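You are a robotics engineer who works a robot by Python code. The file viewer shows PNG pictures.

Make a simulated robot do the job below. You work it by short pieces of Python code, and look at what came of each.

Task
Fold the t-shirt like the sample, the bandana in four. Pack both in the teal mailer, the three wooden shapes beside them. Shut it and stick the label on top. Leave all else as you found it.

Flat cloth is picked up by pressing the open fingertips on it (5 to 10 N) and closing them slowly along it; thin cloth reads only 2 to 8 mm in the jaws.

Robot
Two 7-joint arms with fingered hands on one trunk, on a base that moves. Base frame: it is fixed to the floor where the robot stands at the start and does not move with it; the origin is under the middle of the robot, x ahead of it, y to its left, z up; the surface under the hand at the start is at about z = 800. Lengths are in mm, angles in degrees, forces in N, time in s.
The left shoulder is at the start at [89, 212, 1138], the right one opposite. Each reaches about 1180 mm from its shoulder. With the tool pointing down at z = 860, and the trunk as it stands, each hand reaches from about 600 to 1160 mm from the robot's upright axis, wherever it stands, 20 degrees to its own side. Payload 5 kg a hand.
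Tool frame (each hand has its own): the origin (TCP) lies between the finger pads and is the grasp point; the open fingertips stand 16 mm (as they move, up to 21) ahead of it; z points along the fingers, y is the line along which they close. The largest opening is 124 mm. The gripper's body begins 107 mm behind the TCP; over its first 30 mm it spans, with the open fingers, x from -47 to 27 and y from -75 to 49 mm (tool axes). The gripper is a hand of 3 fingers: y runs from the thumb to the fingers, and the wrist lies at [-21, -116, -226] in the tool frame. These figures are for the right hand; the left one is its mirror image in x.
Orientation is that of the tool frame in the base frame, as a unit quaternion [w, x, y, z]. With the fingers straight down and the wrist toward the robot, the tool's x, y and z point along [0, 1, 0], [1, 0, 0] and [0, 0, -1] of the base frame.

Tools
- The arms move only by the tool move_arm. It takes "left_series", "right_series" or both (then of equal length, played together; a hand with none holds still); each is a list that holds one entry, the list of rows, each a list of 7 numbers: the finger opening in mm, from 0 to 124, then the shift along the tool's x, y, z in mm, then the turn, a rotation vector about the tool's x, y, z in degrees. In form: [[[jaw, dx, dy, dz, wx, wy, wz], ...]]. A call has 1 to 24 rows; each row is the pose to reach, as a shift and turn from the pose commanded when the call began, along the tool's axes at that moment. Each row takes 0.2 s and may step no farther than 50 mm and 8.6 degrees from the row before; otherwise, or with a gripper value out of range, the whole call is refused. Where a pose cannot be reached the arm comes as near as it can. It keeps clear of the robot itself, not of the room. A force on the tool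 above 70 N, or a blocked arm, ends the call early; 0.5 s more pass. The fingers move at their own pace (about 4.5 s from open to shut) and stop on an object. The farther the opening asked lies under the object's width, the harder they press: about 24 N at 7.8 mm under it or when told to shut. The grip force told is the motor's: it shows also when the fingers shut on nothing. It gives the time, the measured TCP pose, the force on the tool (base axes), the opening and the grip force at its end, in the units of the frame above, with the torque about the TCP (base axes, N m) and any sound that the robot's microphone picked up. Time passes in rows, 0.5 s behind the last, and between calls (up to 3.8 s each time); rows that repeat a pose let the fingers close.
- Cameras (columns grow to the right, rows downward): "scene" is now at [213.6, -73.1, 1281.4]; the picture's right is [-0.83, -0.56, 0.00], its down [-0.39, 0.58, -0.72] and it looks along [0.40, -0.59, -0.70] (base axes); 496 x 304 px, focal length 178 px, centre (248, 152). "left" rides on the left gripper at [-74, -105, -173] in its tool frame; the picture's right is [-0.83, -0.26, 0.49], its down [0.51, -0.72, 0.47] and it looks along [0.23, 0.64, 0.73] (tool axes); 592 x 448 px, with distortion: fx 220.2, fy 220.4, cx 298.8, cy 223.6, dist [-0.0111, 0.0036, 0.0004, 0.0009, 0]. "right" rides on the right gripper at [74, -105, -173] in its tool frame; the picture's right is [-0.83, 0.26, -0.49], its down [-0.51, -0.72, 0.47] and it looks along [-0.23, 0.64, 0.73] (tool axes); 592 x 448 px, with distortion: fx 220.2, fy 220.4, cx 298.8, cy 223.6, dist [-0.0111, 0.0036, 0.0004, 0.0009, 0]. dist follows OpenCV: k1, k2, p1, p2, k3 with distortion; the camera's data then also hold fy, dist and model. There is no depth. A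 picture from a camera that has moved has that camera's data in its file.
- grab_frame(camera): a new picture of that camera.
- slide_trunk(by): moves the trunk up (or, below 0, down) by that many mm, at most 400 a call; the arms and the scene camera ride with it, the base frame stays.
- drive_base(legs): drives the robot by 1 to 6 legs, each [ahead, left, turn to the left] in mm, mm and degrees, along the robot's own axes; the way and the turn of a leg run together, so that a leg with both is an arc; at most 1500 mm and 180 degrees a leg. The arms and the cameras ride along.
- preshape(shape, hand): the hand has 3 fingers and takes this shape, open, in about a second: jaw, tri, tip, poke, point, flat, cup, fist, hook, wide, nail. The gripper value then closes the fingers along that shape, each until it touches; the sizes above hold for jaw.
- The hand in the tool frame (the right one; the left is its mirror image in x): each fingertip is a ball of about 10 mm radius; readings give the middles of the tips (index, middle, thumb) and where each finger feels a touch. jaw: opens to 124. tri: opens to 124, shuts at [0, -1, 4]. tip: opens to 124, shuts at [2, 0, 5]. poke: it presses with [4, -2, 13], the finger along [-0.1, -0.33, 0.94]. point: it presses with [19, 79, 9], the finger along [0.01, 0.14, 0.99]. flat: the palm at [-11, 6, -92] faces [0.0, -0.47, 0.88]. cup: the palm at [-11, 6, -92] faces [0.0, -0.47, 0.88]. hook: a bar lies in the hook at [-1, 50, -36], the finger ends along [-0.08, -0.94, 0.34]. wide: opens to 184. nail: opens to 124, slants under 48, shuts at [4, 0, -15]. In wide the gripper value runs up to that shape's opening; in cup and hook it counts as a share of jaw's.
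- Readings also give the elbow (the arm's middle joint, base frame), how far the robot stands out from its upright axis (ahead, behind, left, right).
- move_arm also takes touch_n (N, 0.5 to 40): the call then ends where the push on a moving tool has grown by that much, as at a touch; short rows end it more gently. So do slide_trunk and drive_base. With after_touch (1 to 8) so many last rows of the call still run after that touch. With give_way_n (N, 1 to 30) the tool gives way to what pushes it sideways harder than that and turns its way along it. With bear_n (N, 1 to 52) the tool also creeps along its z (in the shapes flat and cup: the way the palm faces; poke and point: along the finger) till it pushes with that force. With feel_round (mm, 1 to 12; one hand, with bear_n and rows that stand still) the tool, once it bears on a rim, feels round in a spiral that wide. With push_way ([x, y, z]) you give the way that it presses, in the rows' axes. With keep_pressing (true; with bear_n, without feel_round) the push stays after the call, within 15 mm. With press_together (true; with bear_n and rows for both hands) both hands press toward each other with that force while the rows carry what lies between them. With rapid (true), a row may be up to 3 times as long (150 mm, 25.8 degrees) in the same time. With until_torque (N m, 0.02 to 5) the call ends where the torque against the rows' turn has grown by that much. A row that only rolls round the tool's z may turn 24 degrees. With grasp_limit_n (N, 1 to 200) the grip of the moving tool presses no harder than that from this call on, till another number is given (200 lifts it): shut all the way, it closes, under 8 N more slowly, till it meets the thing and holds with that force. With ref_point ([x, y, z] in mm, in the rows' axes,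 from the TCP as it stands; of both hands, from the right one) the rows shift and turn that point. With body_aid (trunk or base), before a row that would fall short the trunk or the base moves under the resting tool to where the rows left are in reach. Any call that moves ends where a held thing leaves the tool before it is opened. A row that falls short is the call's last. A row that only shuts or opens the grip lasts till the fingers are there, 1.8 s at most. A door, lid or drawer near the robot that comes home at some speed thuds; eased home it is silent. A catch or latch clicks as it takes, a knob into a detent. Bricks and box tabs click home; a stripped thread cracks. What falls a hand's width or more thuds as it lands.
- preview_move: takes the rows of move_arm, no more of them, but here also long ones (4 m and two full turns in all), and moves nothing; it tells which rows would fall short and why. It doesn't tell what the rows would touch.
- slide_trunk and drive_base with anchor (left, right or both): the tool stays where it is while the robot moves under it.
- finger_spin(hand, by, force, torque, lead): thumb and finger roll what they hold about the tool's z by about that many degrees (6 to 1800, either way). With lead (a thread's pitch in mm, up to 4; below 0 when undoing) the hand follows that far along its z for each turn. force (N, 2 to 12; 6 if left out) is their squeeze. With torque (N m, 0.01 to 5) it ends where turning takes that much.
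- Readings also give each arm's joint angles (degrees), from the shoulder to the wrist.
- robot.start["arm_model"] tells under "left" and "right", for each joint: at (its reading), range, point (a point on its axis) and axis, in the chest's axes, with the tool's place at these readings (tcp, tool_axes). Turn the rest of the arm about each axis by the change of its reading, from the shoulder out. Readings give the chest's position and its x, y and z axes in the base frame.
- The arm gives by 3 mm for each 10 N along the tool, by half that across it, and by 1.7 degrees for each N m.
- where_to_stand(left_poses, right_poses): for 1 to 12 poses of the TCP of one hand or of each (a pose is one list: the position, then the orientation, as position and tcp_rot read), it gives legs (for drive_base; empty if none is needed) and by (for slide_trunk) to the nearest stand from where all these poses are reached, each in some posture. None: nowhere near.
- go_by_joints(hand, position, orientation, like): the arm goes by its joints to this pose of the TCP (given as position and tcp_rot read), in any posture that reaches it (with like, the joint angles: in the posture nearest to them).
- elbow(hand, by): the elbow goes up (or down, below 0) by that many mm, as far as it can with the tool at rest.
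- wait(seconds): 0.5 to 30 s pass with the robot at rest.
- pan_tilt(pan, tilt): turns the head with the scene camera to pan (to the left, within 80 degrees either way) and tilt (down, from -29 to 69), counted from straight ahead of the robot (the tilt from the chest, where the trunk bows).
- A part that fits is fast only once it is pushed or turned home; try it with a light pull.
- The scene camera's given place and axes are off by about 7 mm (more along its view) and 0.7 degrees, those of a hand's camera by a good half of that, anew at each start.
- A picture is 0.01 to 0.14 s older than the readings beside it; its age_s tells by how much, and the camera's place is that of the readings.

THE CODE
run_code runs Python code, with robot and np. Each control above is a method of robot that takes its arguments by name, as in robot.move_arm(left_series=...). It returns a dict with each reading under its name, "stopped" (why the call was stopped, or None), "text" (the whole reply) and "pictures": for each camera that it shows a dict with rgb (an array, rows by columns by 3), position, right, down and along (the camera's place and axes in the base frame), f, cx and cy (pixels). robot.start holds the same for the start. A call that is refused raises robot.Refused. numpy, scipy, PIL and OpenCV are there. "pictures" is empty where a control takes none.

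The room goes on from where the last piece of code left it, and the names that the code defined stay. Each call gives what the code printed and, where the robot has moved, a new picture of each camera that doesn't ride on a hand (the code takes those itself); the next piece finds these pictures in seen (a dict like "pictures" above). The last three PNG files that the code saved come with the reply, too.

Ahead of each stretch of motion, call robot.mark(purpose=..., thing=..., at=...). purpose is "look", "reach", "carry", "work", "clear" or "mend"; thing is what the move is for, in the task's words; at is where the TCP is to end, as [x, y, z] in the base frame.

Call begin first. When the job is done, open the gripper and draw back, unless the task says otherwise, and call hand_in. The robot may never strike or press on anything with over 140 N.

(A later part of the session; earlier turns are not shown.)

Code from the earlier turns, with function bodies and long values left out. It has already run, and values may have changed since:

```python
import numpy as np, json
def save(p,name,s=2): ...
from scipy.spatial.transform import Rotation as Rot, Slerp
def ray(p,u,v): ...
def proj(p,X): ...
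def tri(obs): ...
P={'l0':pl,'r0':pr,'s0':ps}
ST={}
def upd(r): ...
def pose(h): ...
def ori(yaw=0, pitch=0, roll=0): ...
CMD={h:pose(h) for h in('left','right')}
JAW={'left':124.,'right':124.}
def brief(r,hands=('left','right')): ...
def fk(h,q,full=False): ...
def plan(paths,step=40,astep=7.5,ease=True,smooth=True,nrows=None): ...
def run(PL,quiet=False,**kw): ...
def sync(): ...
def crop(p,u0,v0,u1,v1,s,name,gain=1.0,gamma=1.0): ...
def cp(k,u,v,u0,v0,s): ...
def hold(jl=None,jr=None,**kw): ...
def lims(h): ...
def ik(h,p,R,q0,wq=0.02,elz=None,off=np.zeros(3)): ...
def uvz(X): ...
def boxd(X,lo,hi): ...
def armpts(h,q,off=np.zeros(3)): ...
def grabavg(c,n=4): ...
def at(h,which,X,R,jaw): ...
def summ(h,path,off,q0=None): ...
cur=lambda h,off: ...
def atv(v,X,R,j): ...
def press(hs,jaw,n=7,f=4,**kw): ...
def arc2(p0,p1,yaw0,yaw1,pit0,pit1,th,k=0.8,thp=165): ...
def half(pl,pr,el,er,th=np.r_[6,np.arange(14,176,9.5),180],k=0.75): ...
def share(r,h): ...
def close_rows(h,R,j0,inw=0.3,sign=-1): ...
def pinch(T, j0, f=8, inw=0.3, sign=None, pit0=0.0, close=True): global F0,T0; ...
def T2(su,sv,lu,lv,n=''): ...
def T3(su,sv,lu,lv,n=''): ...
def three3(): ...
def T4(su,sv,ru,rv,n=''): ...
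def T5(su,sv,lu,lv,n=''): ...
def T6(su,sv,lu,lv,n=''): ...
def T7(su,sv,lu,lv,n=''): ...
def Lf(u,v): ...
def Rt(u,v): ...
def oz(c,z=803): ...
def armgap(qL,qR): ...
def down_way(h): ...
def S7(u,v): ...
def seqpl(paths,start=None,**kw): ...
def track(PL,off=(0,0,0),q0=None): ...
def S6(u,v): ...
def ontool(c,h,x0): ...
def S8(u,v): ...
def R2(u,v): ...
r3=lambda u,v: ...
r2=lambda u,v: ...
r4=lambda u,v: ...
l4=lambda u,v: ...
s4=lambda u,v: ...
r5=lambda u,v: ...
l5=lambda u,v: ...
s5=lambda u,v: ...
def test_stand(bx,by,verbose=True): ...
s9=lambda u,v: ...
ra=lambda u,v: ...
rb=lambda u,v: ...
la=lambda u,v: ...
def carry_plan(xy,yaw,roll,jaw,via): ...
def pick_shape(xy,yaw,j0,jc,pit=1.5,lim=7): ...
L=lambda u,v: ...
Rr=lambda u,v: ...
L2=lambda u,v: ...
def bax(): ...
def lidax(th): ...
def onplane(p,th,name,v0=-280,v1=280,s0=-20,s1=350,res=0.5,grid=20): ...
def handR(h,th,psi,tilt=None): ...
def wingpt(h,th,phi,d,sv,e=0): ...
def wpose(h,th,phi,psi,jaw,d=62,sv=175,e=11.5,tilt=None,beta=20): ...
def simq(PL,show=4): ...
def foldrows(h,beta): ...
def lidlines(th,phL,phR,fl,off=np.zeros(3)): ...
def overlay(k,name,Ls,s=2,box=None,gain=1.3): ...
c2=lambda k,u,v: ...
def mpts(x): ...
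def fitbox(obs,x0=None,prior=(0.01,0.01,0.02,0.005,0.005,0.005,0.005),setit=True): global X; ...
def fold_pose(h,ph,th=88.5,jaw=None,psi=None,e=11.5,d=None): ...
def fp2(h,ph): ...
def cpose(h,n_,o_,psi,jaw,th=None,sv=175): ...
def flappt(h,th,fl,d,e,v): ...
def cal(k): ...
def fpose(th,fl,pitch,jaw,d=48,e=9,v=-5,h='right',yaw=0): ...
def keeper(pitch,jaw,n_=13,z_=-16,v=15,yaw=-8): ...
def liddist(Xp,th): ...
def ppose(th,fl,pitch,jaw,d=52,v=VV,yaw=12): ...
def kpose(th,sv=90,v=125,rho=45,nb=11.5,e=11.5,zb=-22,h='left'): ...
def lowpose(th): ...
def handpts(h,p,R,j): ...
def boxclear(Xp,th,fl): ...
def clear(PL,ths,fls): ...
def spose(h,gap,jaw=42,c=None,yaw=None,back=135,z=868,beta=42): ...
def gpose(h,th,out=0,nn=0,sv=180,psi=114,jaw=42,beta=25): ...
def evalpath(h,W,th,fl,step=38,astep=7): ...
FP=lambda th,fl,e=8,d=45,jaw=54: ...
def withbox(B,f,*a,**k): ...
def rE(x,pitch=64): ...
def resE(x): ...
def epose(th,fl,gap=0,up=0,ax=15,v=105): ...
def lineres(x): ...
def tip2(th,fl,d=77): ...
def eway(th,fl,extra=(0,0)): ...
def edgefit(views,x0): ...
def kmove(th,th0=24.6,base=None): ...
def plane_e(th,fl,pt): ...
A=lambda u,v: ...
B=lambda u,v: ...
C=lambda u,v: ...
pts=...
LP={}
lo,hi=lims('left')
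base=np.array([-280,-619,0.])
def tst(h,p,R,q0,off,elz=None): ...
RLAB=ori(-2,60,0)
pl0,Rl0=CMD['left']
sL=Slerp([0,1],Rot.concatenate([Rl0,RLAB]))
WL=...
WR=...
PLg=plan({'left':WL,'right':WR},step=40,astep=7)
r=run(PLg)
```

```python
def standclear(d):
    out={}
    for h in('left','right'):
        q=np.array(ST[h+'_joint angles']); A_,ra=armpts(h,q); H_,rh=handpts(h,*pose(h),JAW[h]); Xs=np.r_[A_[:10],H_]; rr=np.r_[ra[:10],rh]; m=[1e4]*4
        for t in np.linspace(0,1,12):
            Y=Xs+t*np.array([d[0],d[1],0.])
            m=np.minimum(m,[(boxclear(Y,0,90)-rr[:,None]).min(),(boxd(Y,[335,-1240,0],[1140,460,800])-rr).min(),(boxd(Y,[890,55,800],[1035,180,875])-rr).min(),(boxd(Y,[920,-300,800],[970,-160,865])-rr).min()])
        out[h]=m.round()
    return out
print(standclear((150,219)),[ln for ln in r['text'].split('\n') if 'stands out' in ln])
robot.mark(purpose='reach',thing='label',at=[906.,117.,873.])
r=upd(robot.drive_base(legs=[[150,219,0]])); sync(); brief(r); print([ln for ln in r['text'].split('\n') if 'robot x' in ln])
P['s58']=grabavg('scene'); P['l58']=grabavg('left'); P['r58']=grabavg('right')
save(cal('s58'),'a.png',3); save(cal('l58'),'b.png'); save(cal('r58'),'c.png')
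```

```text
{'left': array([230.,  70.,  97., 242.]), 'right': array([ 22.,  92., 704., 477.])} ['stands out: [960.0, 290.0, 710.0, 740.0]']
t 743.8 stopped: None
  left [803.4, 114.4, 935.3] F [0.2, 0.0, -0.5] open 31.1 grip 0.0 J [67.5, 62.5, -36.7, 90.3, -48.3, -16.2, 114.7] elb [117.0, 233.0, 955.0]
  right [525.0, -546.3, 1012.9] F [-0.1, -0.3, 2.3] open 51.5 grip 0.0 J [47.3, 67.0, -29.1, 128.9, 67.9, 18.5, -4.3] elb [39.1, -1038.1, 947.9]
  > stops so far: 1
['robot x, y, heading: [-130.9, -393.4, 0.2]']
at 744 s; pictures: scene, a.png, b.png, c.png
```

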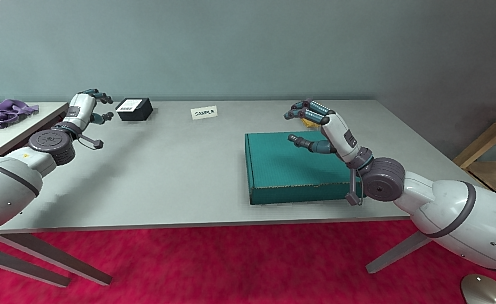

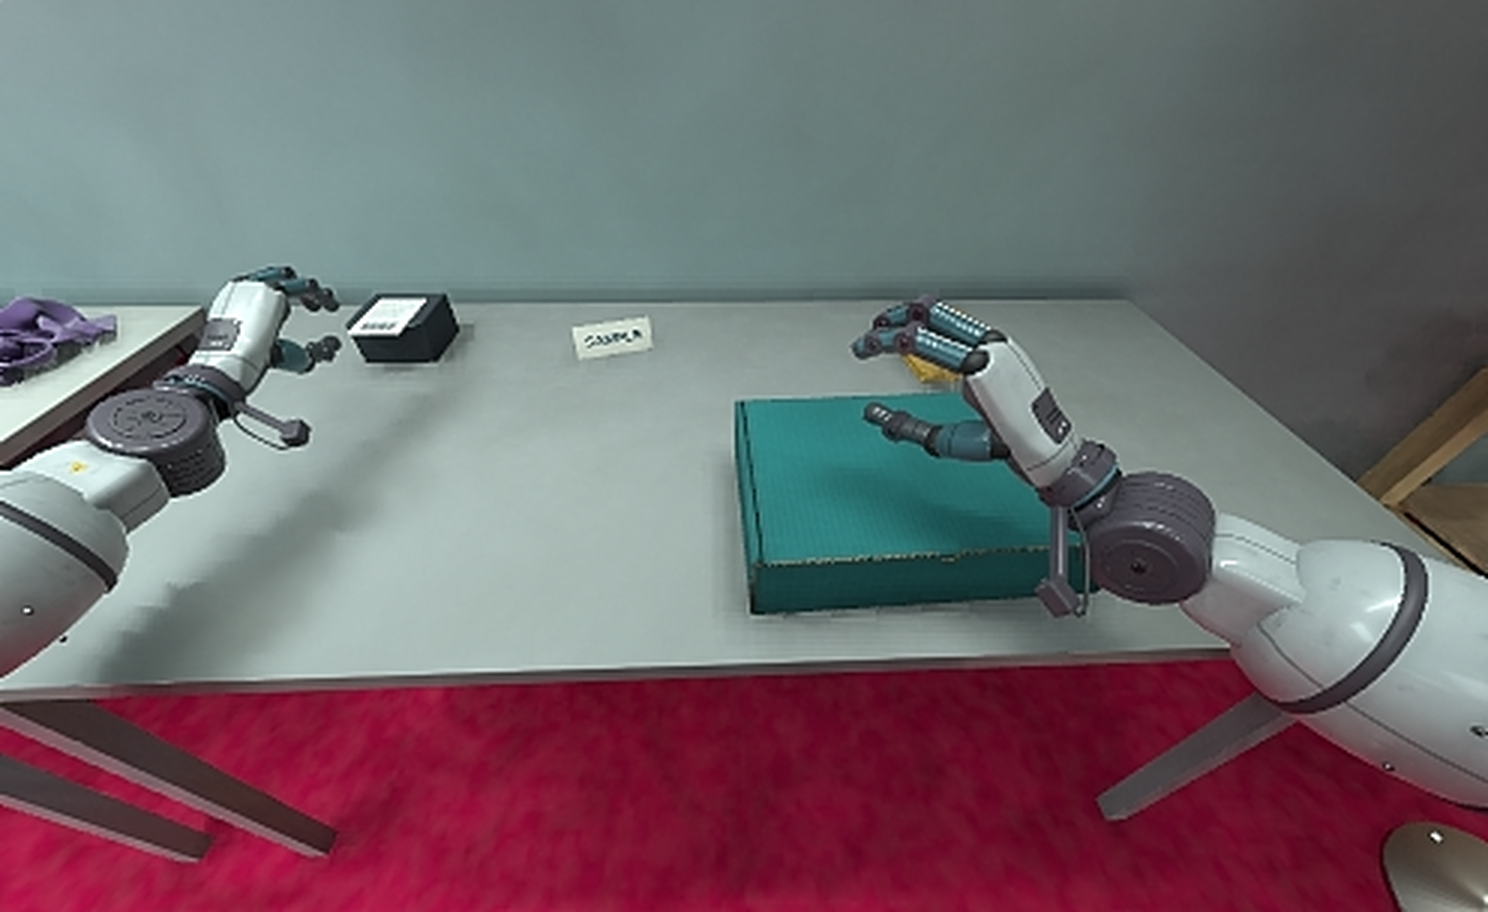

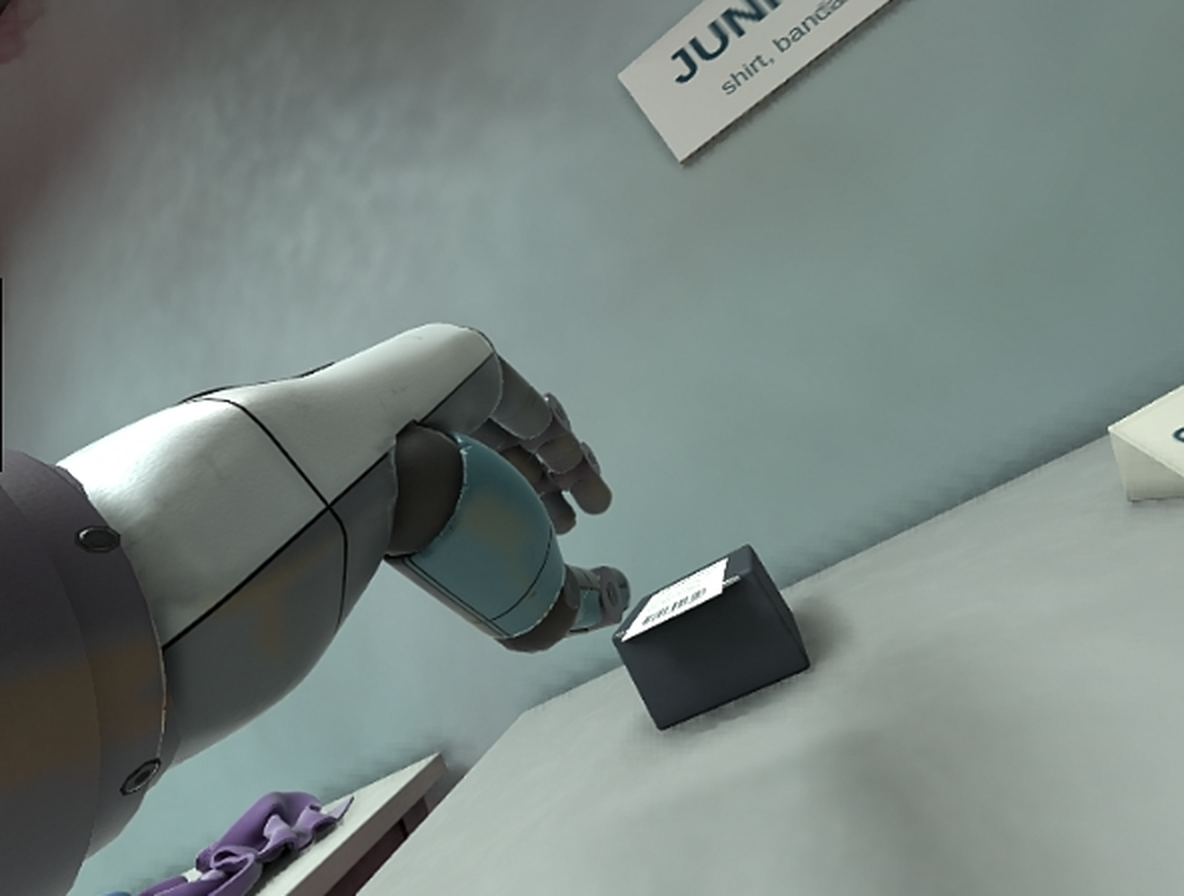

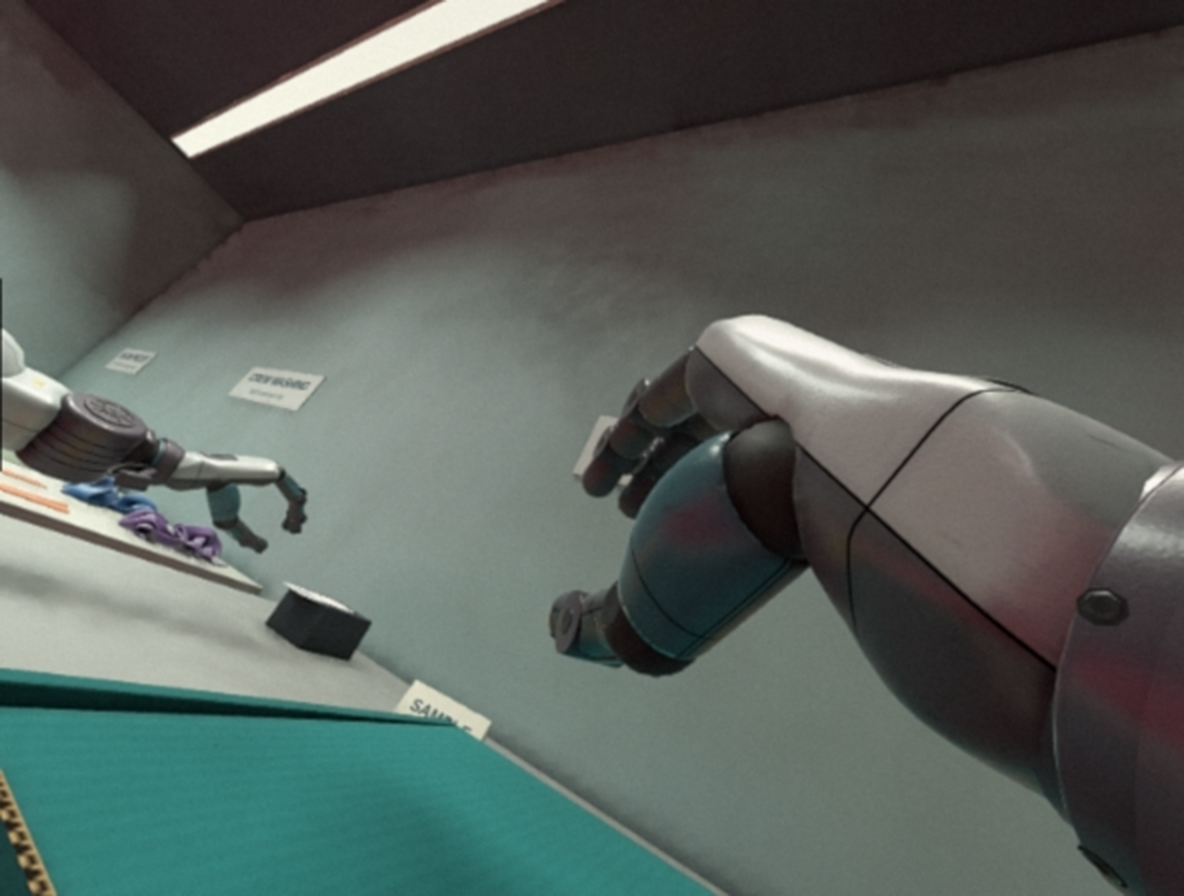

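```python
crop(cal('l58'),295,260,415,375,9,'a.png',gain=1.3,gamma=0.8)
crop(cal('s58'),105,90,165,128,16,'b.png',gain=1.2,gamma=0.8)
for k,v in LP.items(): print(k,(proj(cal('l58'),v)[0]-[295,260]+0.5)*9,(proj(cal('s58'),v)[0]-[105,90]+0.5)*16)
q=np.array(ST['left_joint angles'])
for p in ([850,117,890],[880,117,874],[906,117,873]):
    q,e1,e2=ik('left',np.array(p,float),RLAB,q); A_,ra=armpts('left',q); print(q,fk('left',q,True)[2][3],(boxd(A_,[335,-1240,0],[1140,460,800])-ra).round())
```

```text
farL [278.7 338.6] [349.1 175.9]
farR [612.8 164.9] [595.6 170.5]
nearL [126.3 527.9] [163.4 353.6]
nearR [599.7 325.3] [444.6 360.6]
barL [135.2 531.7] [183.4 328.2]
barR [668.6 277.2] [518.7 324.2]
baseL [312.6 940.5] [278.5 513.5]
baseR [986.2 654.1] [655.7 505.6]
topBL [229.2 360.7] [325.5 149.7]
topBR [711.  107.6] [692.2 140.7]
topFL [102.  528.7] [166.  310.7]
[ 66.4  51.1 -28.   79.3 -58.9  -7.  114.7] [156.  181.6 891.1] [277. 211. 157. 116.  23.  22.  17.  42.  40.  64.  64.  62.  91. 125.]
[ 67.1  43.  -20.4  72.5 -63.4  -0.1 110.3] [185.6 137.  857.2] [254. 180. 120.  75. -15.  -6.  -7.  22.  24.  48.  48.  46.  75. 109.]
[ 69.9  38.2 -16.7  66.9 -64.9   4.2 106.2] [213.7 107.6 849.7] [239. 159.  94.  46. -22. -11. -11.  20.  23.  47.  47.  45.  74. 108.]
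at 744 s; pictures: a.png, b.png
```

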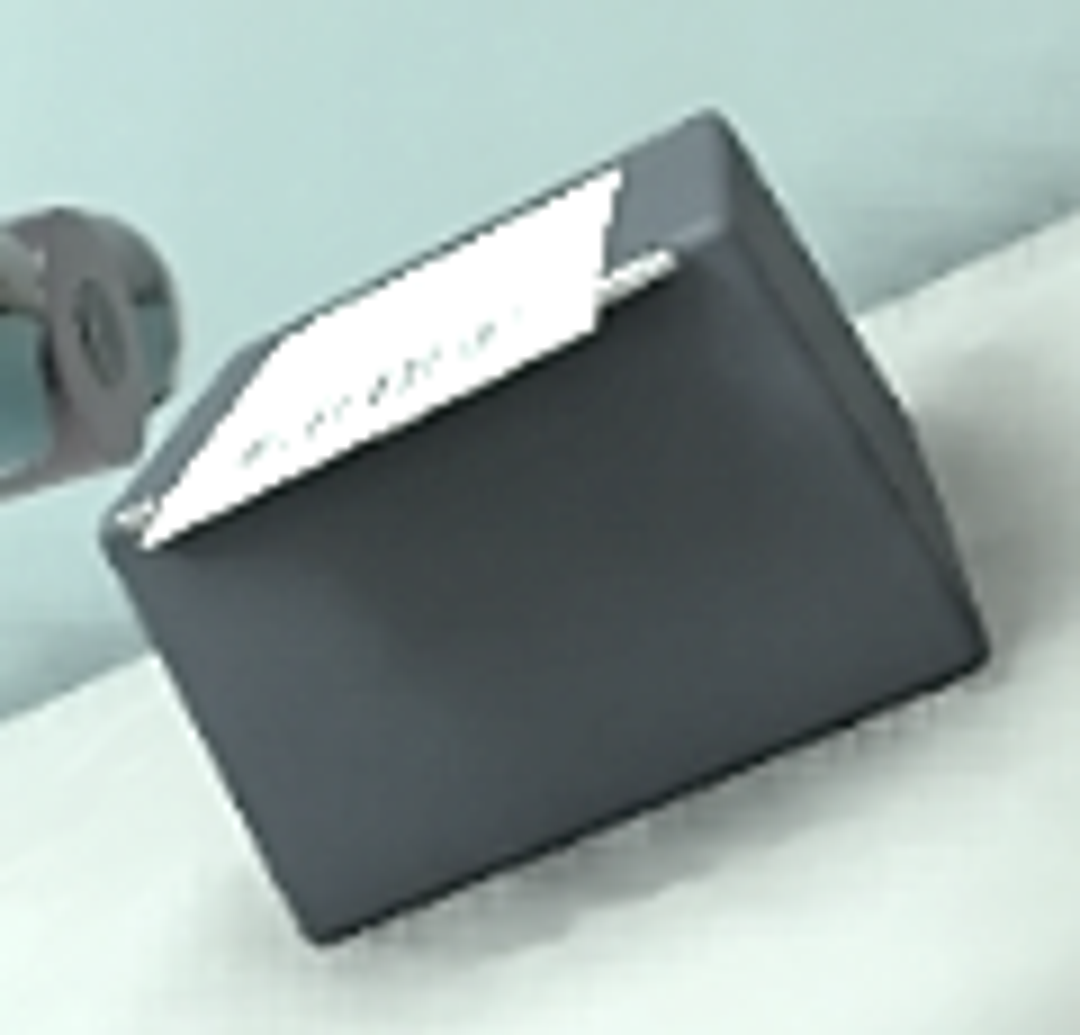

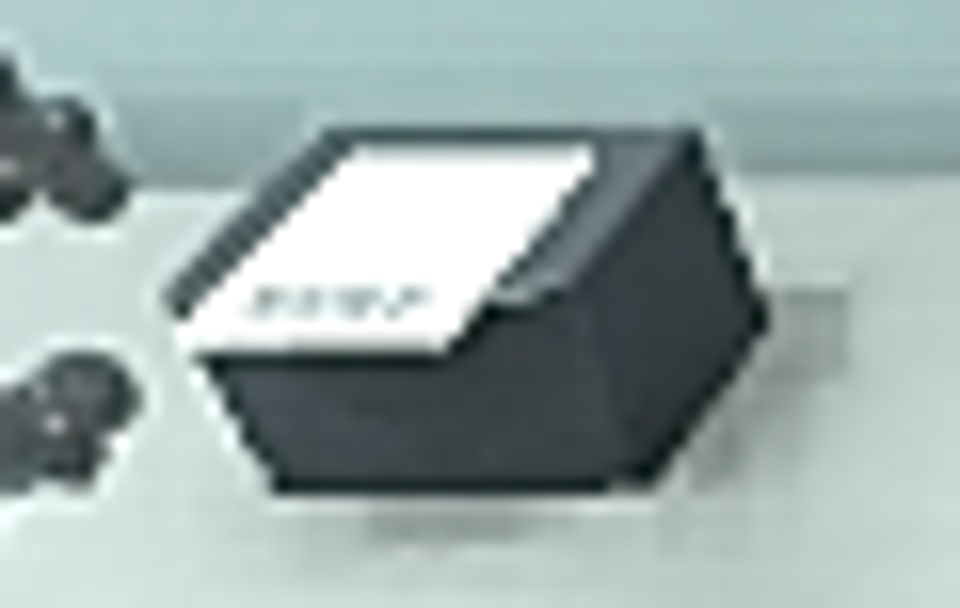

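```python
D=lambda u,v: cp('l58',u,v,295,260,9)
for k,o in (('nearL',D(143,549)),('nearR',D(595,330)),('farR',D(622,168)),('barR',D(675,265)),('baseL',D(318,948)),('baseR',D(990,660))):
    Xp,e=tri(pts[k]+[o,o]); print(k,Xp,np.round(e,1))
for up in (80,110,140):
    q=np.array(ST['left_joint angles']); p,R=pose('left')
    for _ in range(4): q,e1,e2=ik('left',p,R,q,elz=955+up)
    print(up,q)
    for p in ([850,117,890],[880,117,874],[906,117,873]):
        q,e1,e2=ik('left',np.array(p,float),RLAB,q); A_,ra=armpts('left',q); print('  ',q,fk('left',q,True)[2][3],(boxd(A_,[335,-1240,0],[1140,460,800])-ra).round()[3:10])
```

```text
nearL [896.6 159.4 868.9] [1.4 1.  1.1 1.1]
nearR [890.9  82.4 868.9] [3.5 3.7 0.4 0.4]
farR [1006.    77.7  870.8] [2.9 5.  3.2 0.8 0.8]
barR [917.1  71.4 866.5] [3.3 3.  0.8 0.8]
baseL [929.3 177.1 795.4] [1.6 3.6 3.1 0.6 0.6]
baseR [925.1  60.4 796.5] [1.7 3.1 2.3 0.4 0.4]
80 [ 89.1  69.3 -68.4  90.3 -56.4 -25.8 135. ]
   [ 88.7  62.3 -68.1  79.3 -68.2 -23.4 145.1] [ 173.9  227.9 1003.9] [175. 102.  85.  59.  63.  40.  64.]
   [ 89.8  57.9 -68.5  72.5 -75.2 -22.3 151.4] [201.4 207.7 991.2] [148.  87.  70.  44.  48.  24.  48.]
   [ 91.8  54.7 -69.3  66.9 -80.3 -21.  156.4] [224.8 190.8 988. ] [133.  84.  68.  42.  46.  23.  47.]
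110 [100.6  70.3 -83.5  90.3 -57.  -29.4 140.2]
   [ 99.1  63.5 -83.7  79.3 -66.5 -28.2 149.8] [ 184.7  232.  1038.9] [197. 127. 105.  72.  70.  40.  64.]
   [ 99.2  59.2 -83.9  72.5 -71.5 -27.5 155.1] [ 212.5  212.4 1026.8] [173. 114.  91.  58.  55.  24.  48.]
   [100.3  55.8 -84.2  66.9 -75.3 -26.2 159.3] [ 235.1  195.6 1022.6] [159. 111.  88.  56.  53.  23.  47.]
140 [112.8  70.2 -99.4  90.3 -56.9 -33.2 144.9]
   [110.   63.3 -99.7  79.3 -64.2 -33.  154.1] [ 197.6  231.6 1073.4] [221. 153. 124.  85.  76.  40.  64.]
   [109.1  59.  -99.8  72.5 -67.8 -32.7 158.9] [ 226.   211.8 1062.2] [199. 141. 111.  71.  61.  24.  48.]
   [109.3  55.6 -99.8  66.9 -70.3 -31.5 162.6] [ 248.1  194.9 1057.6] [187. 138. 109.  69.  60.  23.  47.]
at 744 s; pictures: none, as the robot has not moved
```

```python
r=upd(robot.elbow(hand='left',by=110)); brief(r,('left',))
CMD['left']=(pose('left')[0],RLAB) if np.degrees((pose('left')[1].inv()*RLAB).magnitude())<0.6 else pose('left')
print(np.degrees((pose('left')[1].inv()*RLAB).magnitude()))
PLh=plan({'left':[(np.array([835,117,892.]),RLAB,30),(np.array([868,118,873.]),RLAB,30)]},step=22)
clear(PLh,0,90)
if ST['left_elbow'][2]>1030:
    r=run(PLh)
    P['s59']=grabavg('scene'); P['l59']=grabavg('left'); P['r59']=grabavg('right')
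    crop(cal('l59'),250,200,420,370,6,'a.png',gain=1.3,gamma=0.8); save(cal('r59'),'c.png'); crop(cal('s59'),85,85,165,135,12,'b.png',gain=1.2,gamma=0.8)
    print(ST['left_fingertips'])
```

```text
t 745.9 stopped: None
  left [802.8, 113.2, 936.3] F [-0.1, -0.3, -0.6] open 31.1 grip 0.1 J [100.4, 70.3, -83.3, 90.3, -57.0, -29.6, 140.1] elb [140.0, 256.8, 1065.0]
  > stops so far: 1
0.8082892264145841
left box [451, 452, 454, 455, 455, 455] table 23 ikerr 0.0 margin 18 maxstep 4 q [ 98.3  60.5 -83.4  74.4 -71.  -28.  154.3]
t 747.5 stopped: None
  left [867.9, 117.7, 872.9] F [-0.1, -0.1, -0.5] open 31.1 grip 0.1 J [97.7, 60.4, -82.4, 74.2, -72.1, -27.6, 154.8] elb [201.0, 216.9, 1025.1]
  > left joints allow a turn about the tool's z of: [20.0, -280.0]
  > stops so far: 1
[[-7.9, 24.8, 5.7], [16.1, 25.2, 5.1], [0.7, -25.7, 2.6]]
at 747 s; pictures: scene, a.png, c.png, b.png
```

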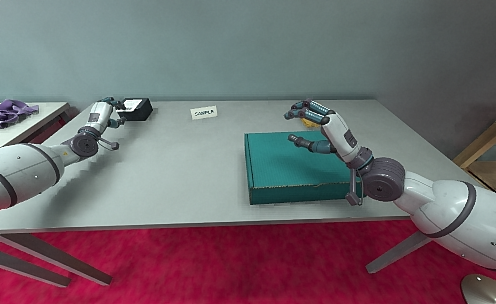

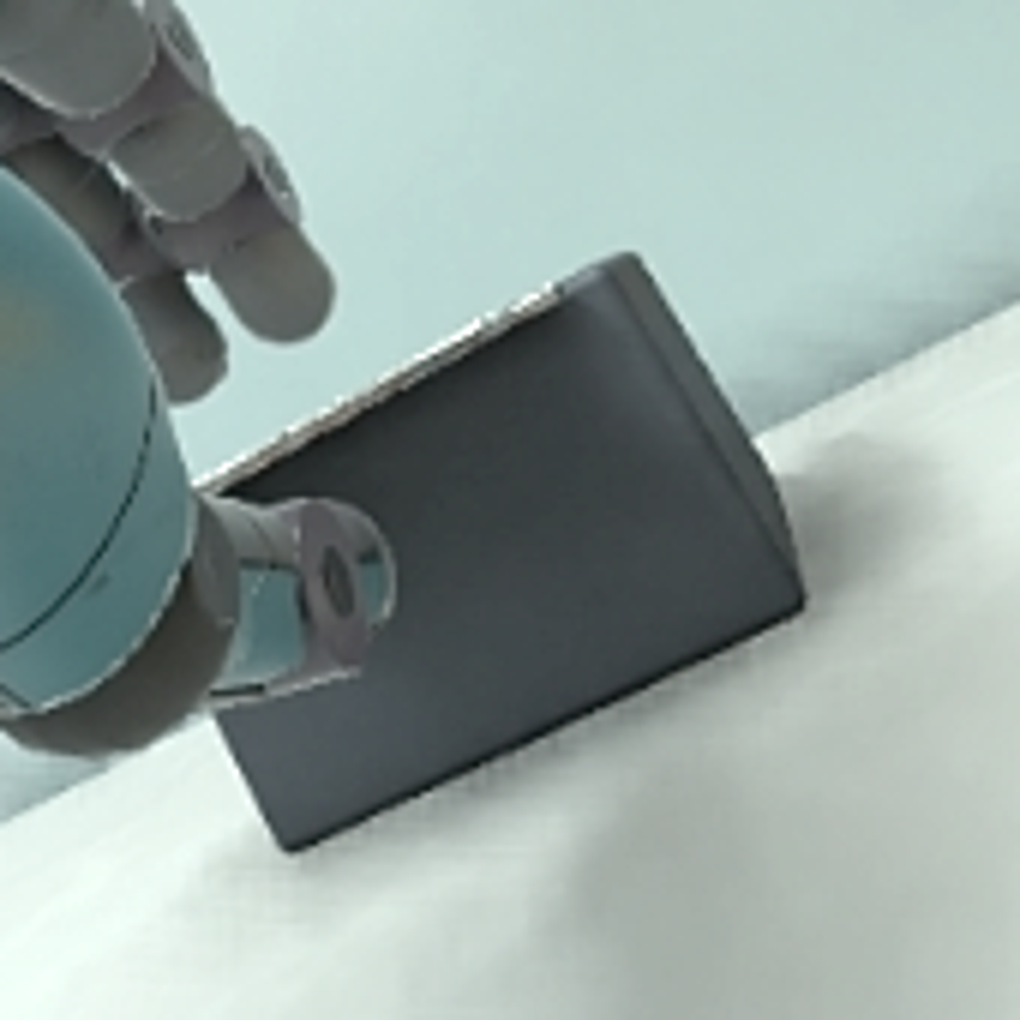

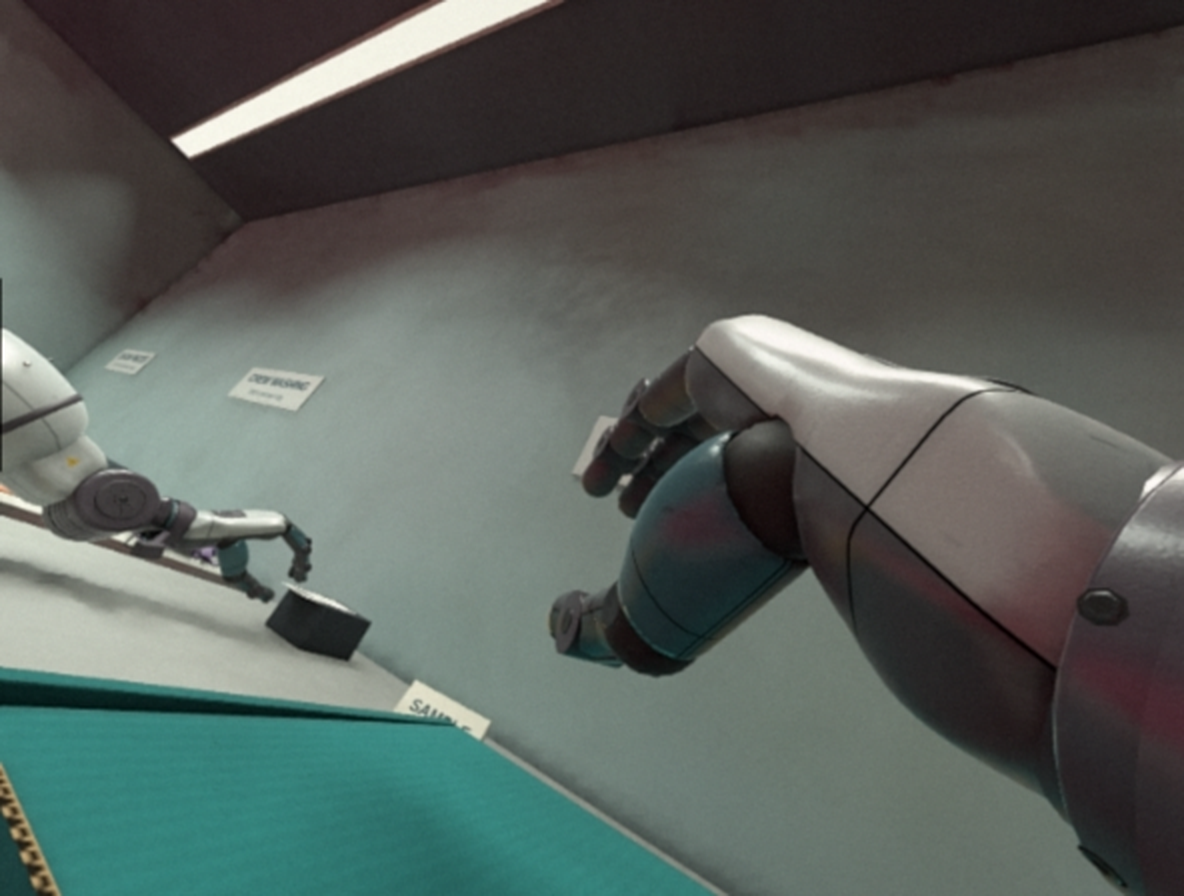

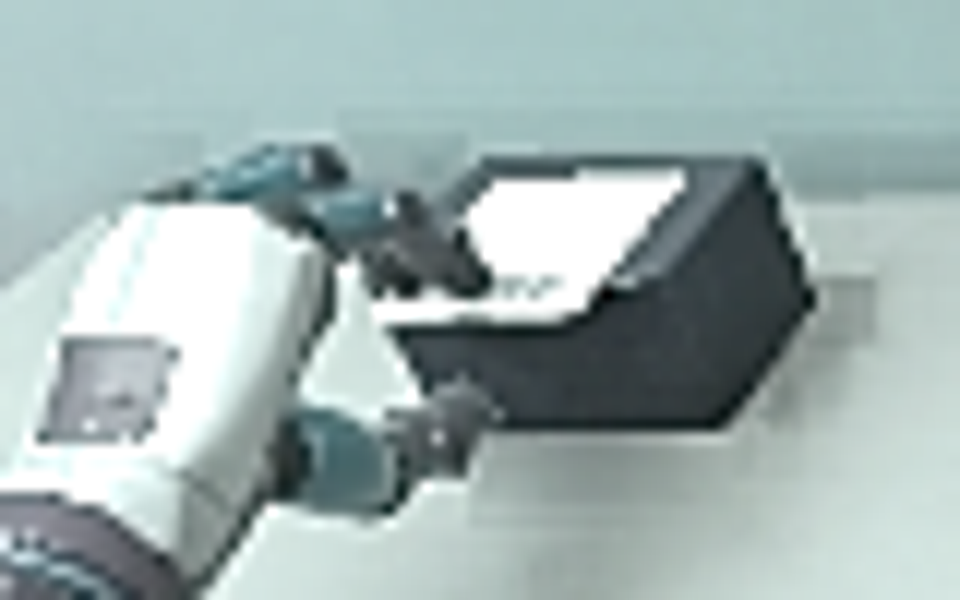

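```python
G9=lambda u,v: cp('l59',u,v,250,200,6)
print(cal('l59')['position'])
for uv in ((230,471),(330,413),(420,359),(480,325)):
    o,d=ray(*G9(*uv)); print(o+d*(892-o[0])/d[0])
for k,o in (('baseL',G9(288,854)),('baseR',G9(807,606)),('barR',G9(558,290))):
    o58={'baseL':D(318,948),'baseR':D(990,660),'barR':D(675,265)}[k]
    print(k,tri([o,o58]),tri(pts[k]+[o,o,o58])[0],(proj(cal('l59'),LP[k])[0]-[250,200]+0.5)*6)
pL,RL=pose('left')
for t in ST['left_fingertips']: w=pL+RL.apply(t); print(w,(proj(cal('l59'),w)[0]-[250,200]+0.5)*6)
```

```text
[657.7  50.8 868. ]
[892.  137.8 869.3]
[892.  115.8 869.7]
[892.   96.6 870.3]
[892.   84.2 870.4]
baseL (array([917.9, 172.9, 799.2]), [0.35283711404351054, 0.35283711404365004]) [928.6 177.4 796.1] [292.5 850.3]
baseR (array([920.6,  60.8, 797.8]), [0.6057960238952191, 0.6057960238952295]) [924.9  60.8 796.8] [811.8 601.9]
barR (array([904.8,  70. , 869.2]), [0.3742019614733765, 0.3742019614735524]) [915.5  71.3 868. ] [563.2 309.6]
[884.9 109.1 891.5] [293.7 289.8]
[885.5 133.1 892.2] [181.8 350.8]
[857.4 118.9 849.3] [323.8 570.4]
at 747 s; pictures: none, as the robot has not moved
```

```python
PLi=plan({'left':[(np.array([905,118,872.3]),RLAB,24)]},step=12)
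r=run(PLi,touch_n=4,quiet=True); brief(r,('left',))
if not r['stopped']:
    r=hold(jl=[0],grasp_limit_n=12)
P['s60']=grabavg('scene'); P['l60']=grabavg('left'); P['r60']=grabavg('right')
crop(cal('l60'),250,200,420,370,6,'a.png',gain=1.3,gamma=0.8); crop(cal('r60'),100,245,200,340,9,'c.png',gain=1.3,gamma=0.8); crop(cal('s60'),85,85,165,135,12,'b.png',gain=1.2,gamma=0.8)
print(ST['left_fingertips'],[ln for ln in r['text'].split('\n') if 'torque' in ln])
```

```text
t 749.4 stopped: None
  left [904.9, 117.5, 871.9] F [-0.1, -0.3, -0.6] open 24.1 grip 0.0 J [99.5, 55.8, -83.1, 66.6, -77.0, -26.0, 160.4] elb [232.8, 193.9, 1019.9]
  > left joints allow a turn about the tool's z of: [10.0, -250.0]
  > stops so far: 1
t 751.3 stopped: None
  left [905.0, 118.3, 874.9] F [0.9, 0.4, 4.1] open 0.8 grip 12.2 J [99.5, 55.7, -83.0, 66.5, -77.1, -26.2, 160.4] elb [234.0, 194.1, 1020.1]
  > left_touch: [[-9.1, 1.9, 7.6], [14.9, 2.0, 8.6], [-1.3, -1.8, -2.4]]
  > left joints allow a turn about the tool's z of: [10.0, -250.0]
  > stops so far: 1
[[-8.8, 8.4, 5.7], [14.8, 8.8, 5.2], [-0.8, -10.1, 2.4]] ['left_torque: [0.0, -0.2, 0.09]', 'right_torque: [-0.31, 0.24, 0.05]']
at 751 s; pictures: scene, a.png, c.png, b.png
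```

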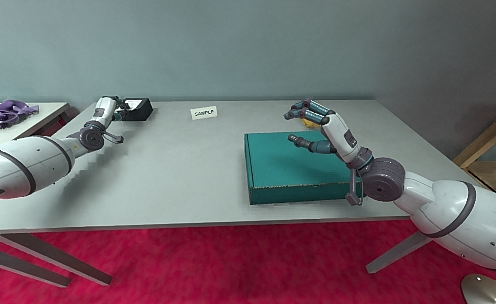

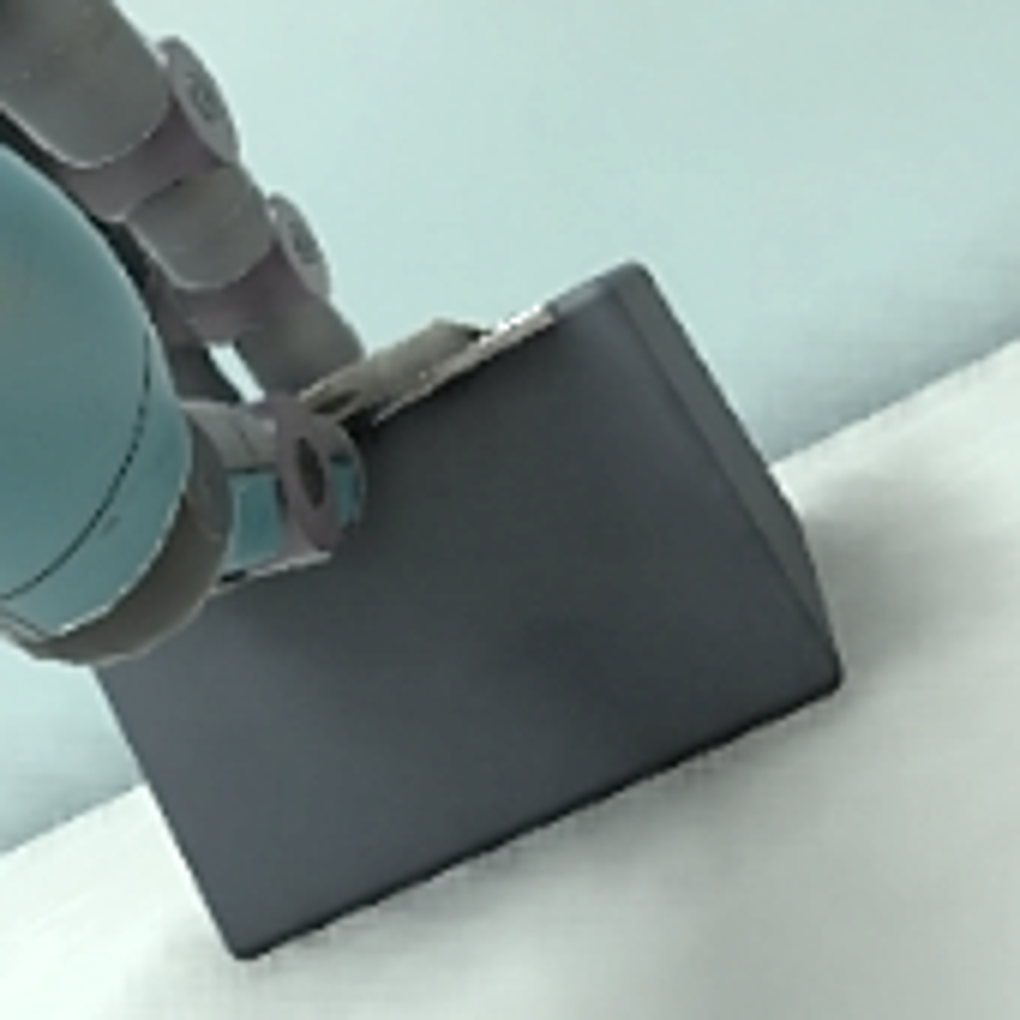

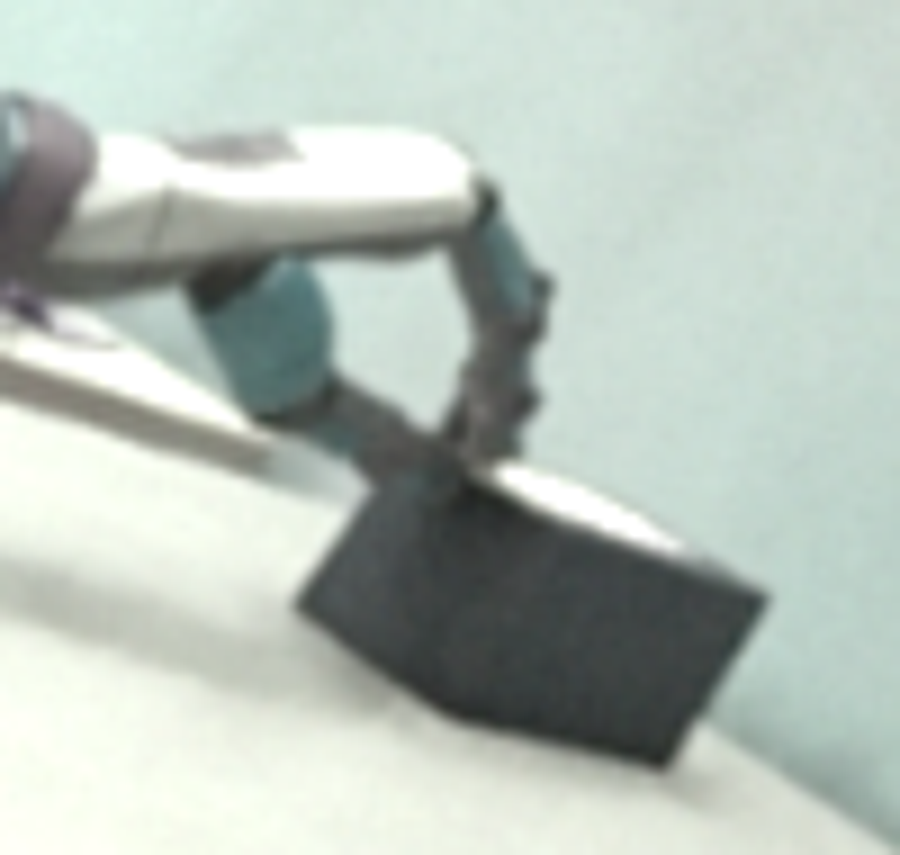

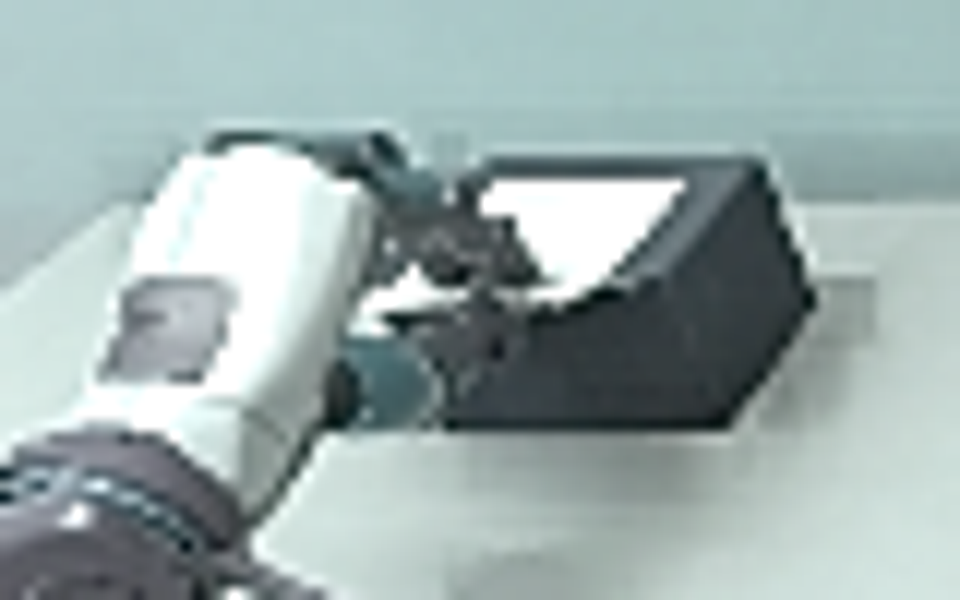

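```python
CMD['left']=(np.array([905,118,872.3]),RLAB); JAW['left']=0
PLj=plan({'left':[(np.array([906.5,118,886.]),RLAB,0),(np.array([922,117.5,915.]),RLAB,0),(np.array([945,117,962.]),RLAB,0)]},step=9)
robot.mark(purpose='work',thing='label (peel it off the dispenser)',at=[945.,117.,962.])
r=run(PLj,touch_n=12)
P['s61']=grabavg('scene'); P['l61']=grabavg('left'); P['r61']=grabavg('right')
crop(cal('l61'),250,200,420,400,5,'a.png',gain=1.2,gamma=0.8); crop(cal('r61'),100,225,220,340,8,'c.png',gain=1.3,gamma=0.8); crop(cal('s61'),85,65,165,135,12,'b.png',gain=1.1,gamma=0.8)
print(ST['left_fingertips'])
```

```text
t 755.9 stopped: None
  left [945.1, 117.3, 962.0] F [0.1, -0.3, -0.7] open 0.0 grip 12.2 J [106.2, 53.8, -81.1, 63.5, -73.1, -17.8, 156.3] elb [258.0, 183.9, 1049.0]
  > left_touch: [[-9.0, 0.5, 3.7], [15.1, 0.2, 4.9], [-0.8, -1.0, 3.5]]
  > left joints allow a turn about the tool's z of: [0.0, -200.0]
  > stops so far: 1
[[-8.8, 6.2, 5.2], [15.1, 7.3, 4.7], [-1.0, -9.2, 3.1]]
at 756 s; pictures: scene, a.png, c.png, b.png
```

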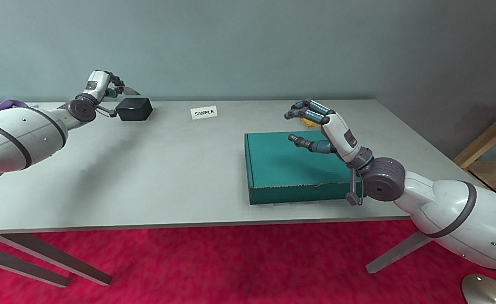

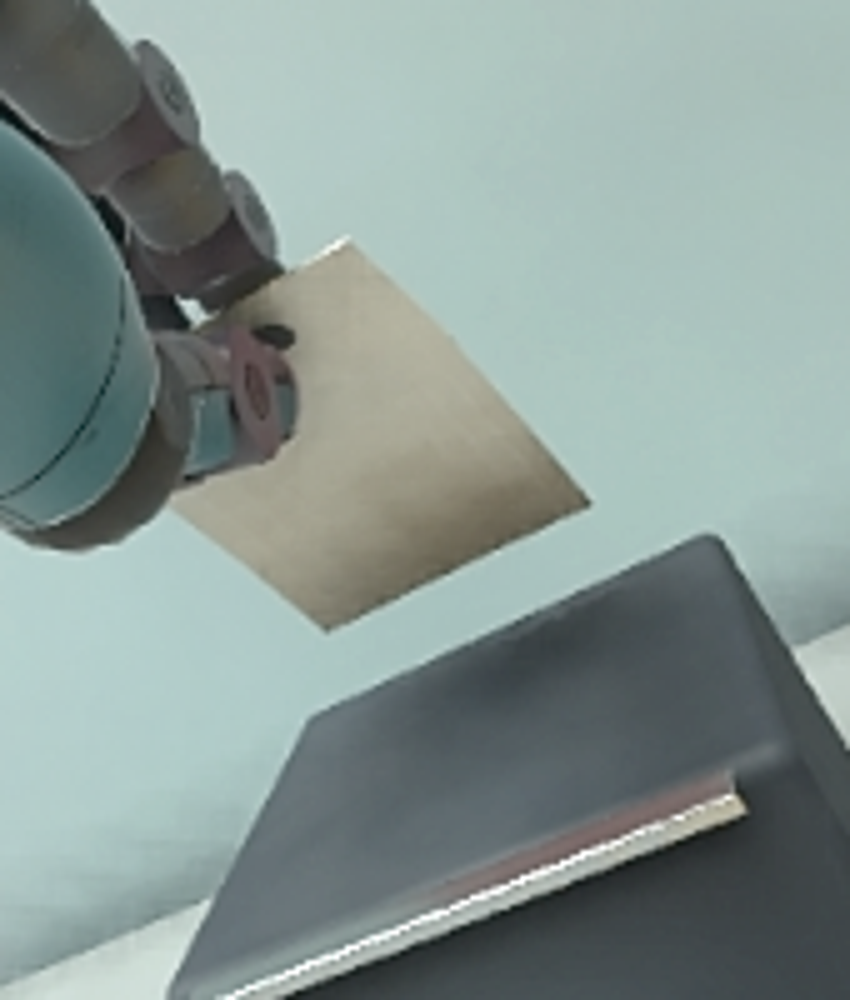

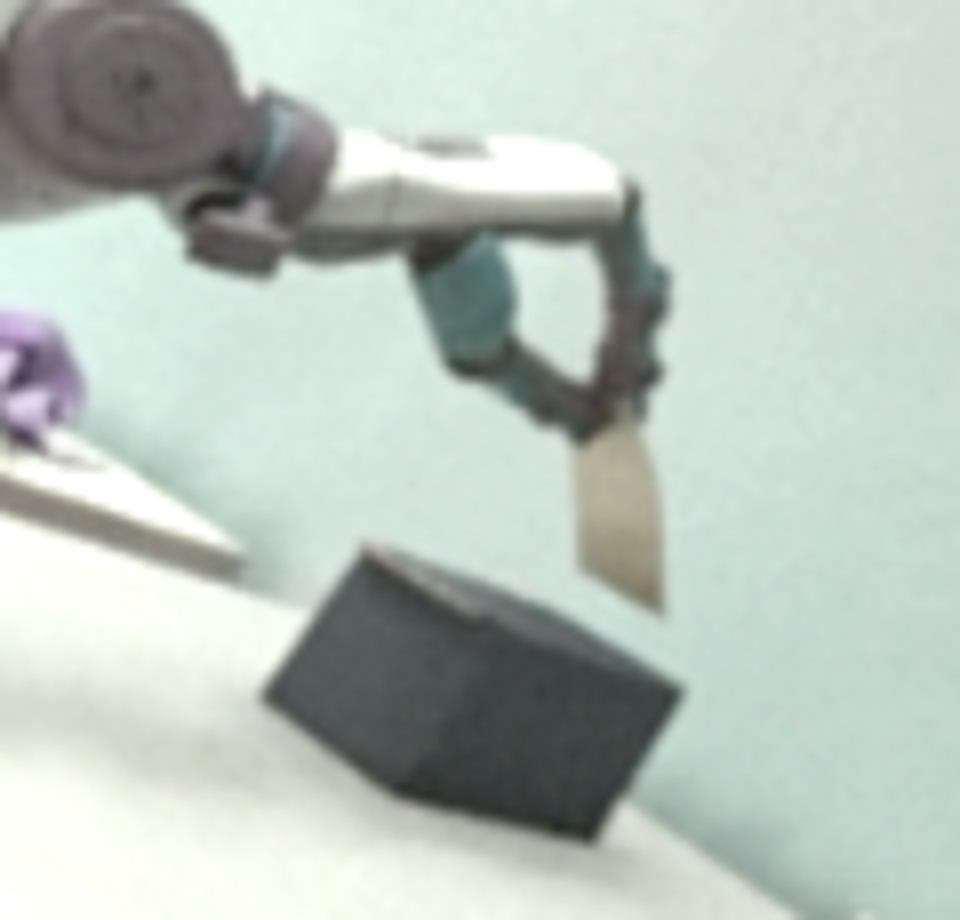

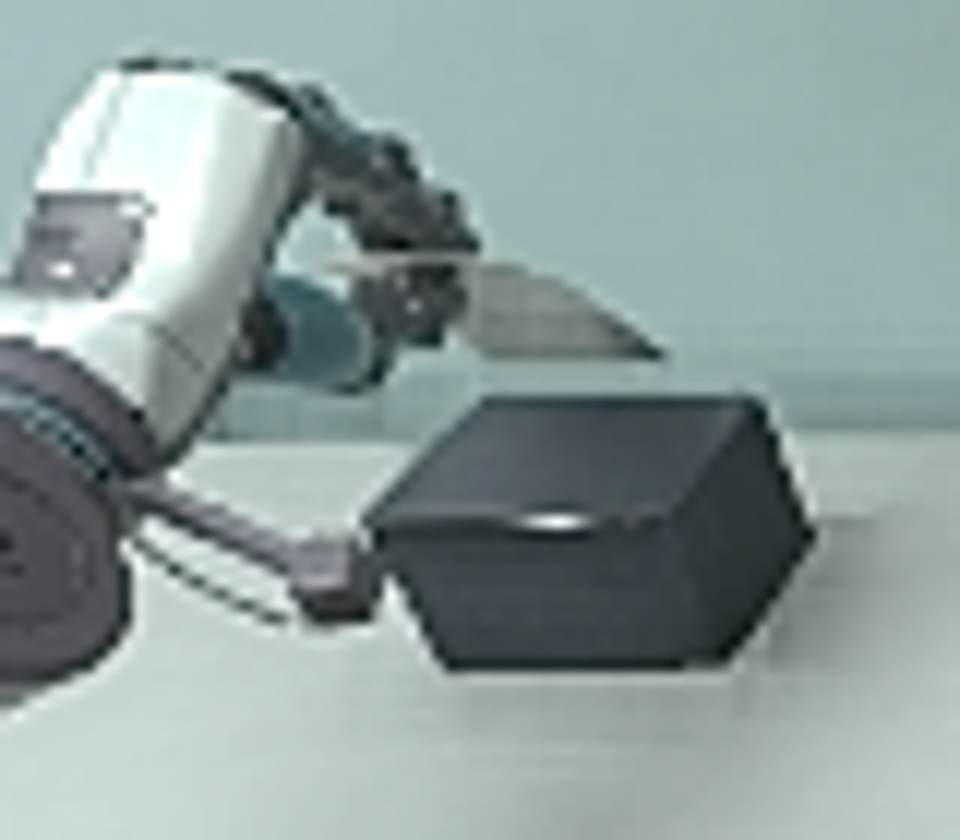

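```python
pL,RL=pose('left')
def on_tool(o,dist):
    org,d=ray(*o); return org,d
fr,e=tri([cp('l61',592,504,250,200,5),cp('s61',668,356,85,65,12),cp('r61',663,616,100,225,8)]); print(fr-pL,e,RL.inv().apply(fr-pL))
fl_,e=tri([cp('l61',328,633,250,200,5),cp('s61',487,357,85,65,12),cp('r61',580,565,100,225,8)]); print(fl_-pL,e,RL.inv().apply(fl_-pL))
for uv in((592,504),(328,633),(349,238)):
    o,d=ray(*cp('l61',*uv,250,200,5))
    for dx in (-12,65,72,79): print(uv,dx,(o+d*(pL[0]+dx-o[0])/d[0])-pL)
print(ST['left_joint angles'],ST['right_joint angles'],ST['right_position'])
```

```text
[ 65.9 -41.9 -60.9] [9.470243864904997, 0.22985121770583836, 9.688719045407886] [-39.5 -19.1  88.8]
[ 68.   30.3 -59.8] [11.011310871254906, 1.266173571143542, 11.801287269545975] [ 32.7 -18.6  87.8]
(592, 504) -12 [-12.  -47.8 -52. ]
(592, 504) 65 [ 65.  -40.2 -70.3]
(592, 504) 72 [ 72.  -39.5 -72. ]
(592, 504) 79 [ 79.  -38.8 -73.6]
(328, 633) -12 [-12.    4.3 -51.9]
(328, 633) 65 [ 65.   32.1 -70.2]
(328, 633) 72 [ 72.   34.7 -71.9]
(328, 633) 79 [ 79.   37.2 -73.6]
(349, 238) -12 [-12.  -33.8   6.7]
(349, 238) 65 [ 65.  -20.8  11.2]
(349, 238) 72 [ 72.  -19.6  11.6]
(349, 238) 79 [ 79.  -18.4  12. ]
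[106.2, 53.8, -81.1, 63.5, -73.1, -17.8, 156.3] [47.3, 67.0, -28.9, 129.0, 68.0, 18.4, -4.3] [524.4, -547.9, 1013.1]
at 756 s; pictures: none, as the robot has not moved
```

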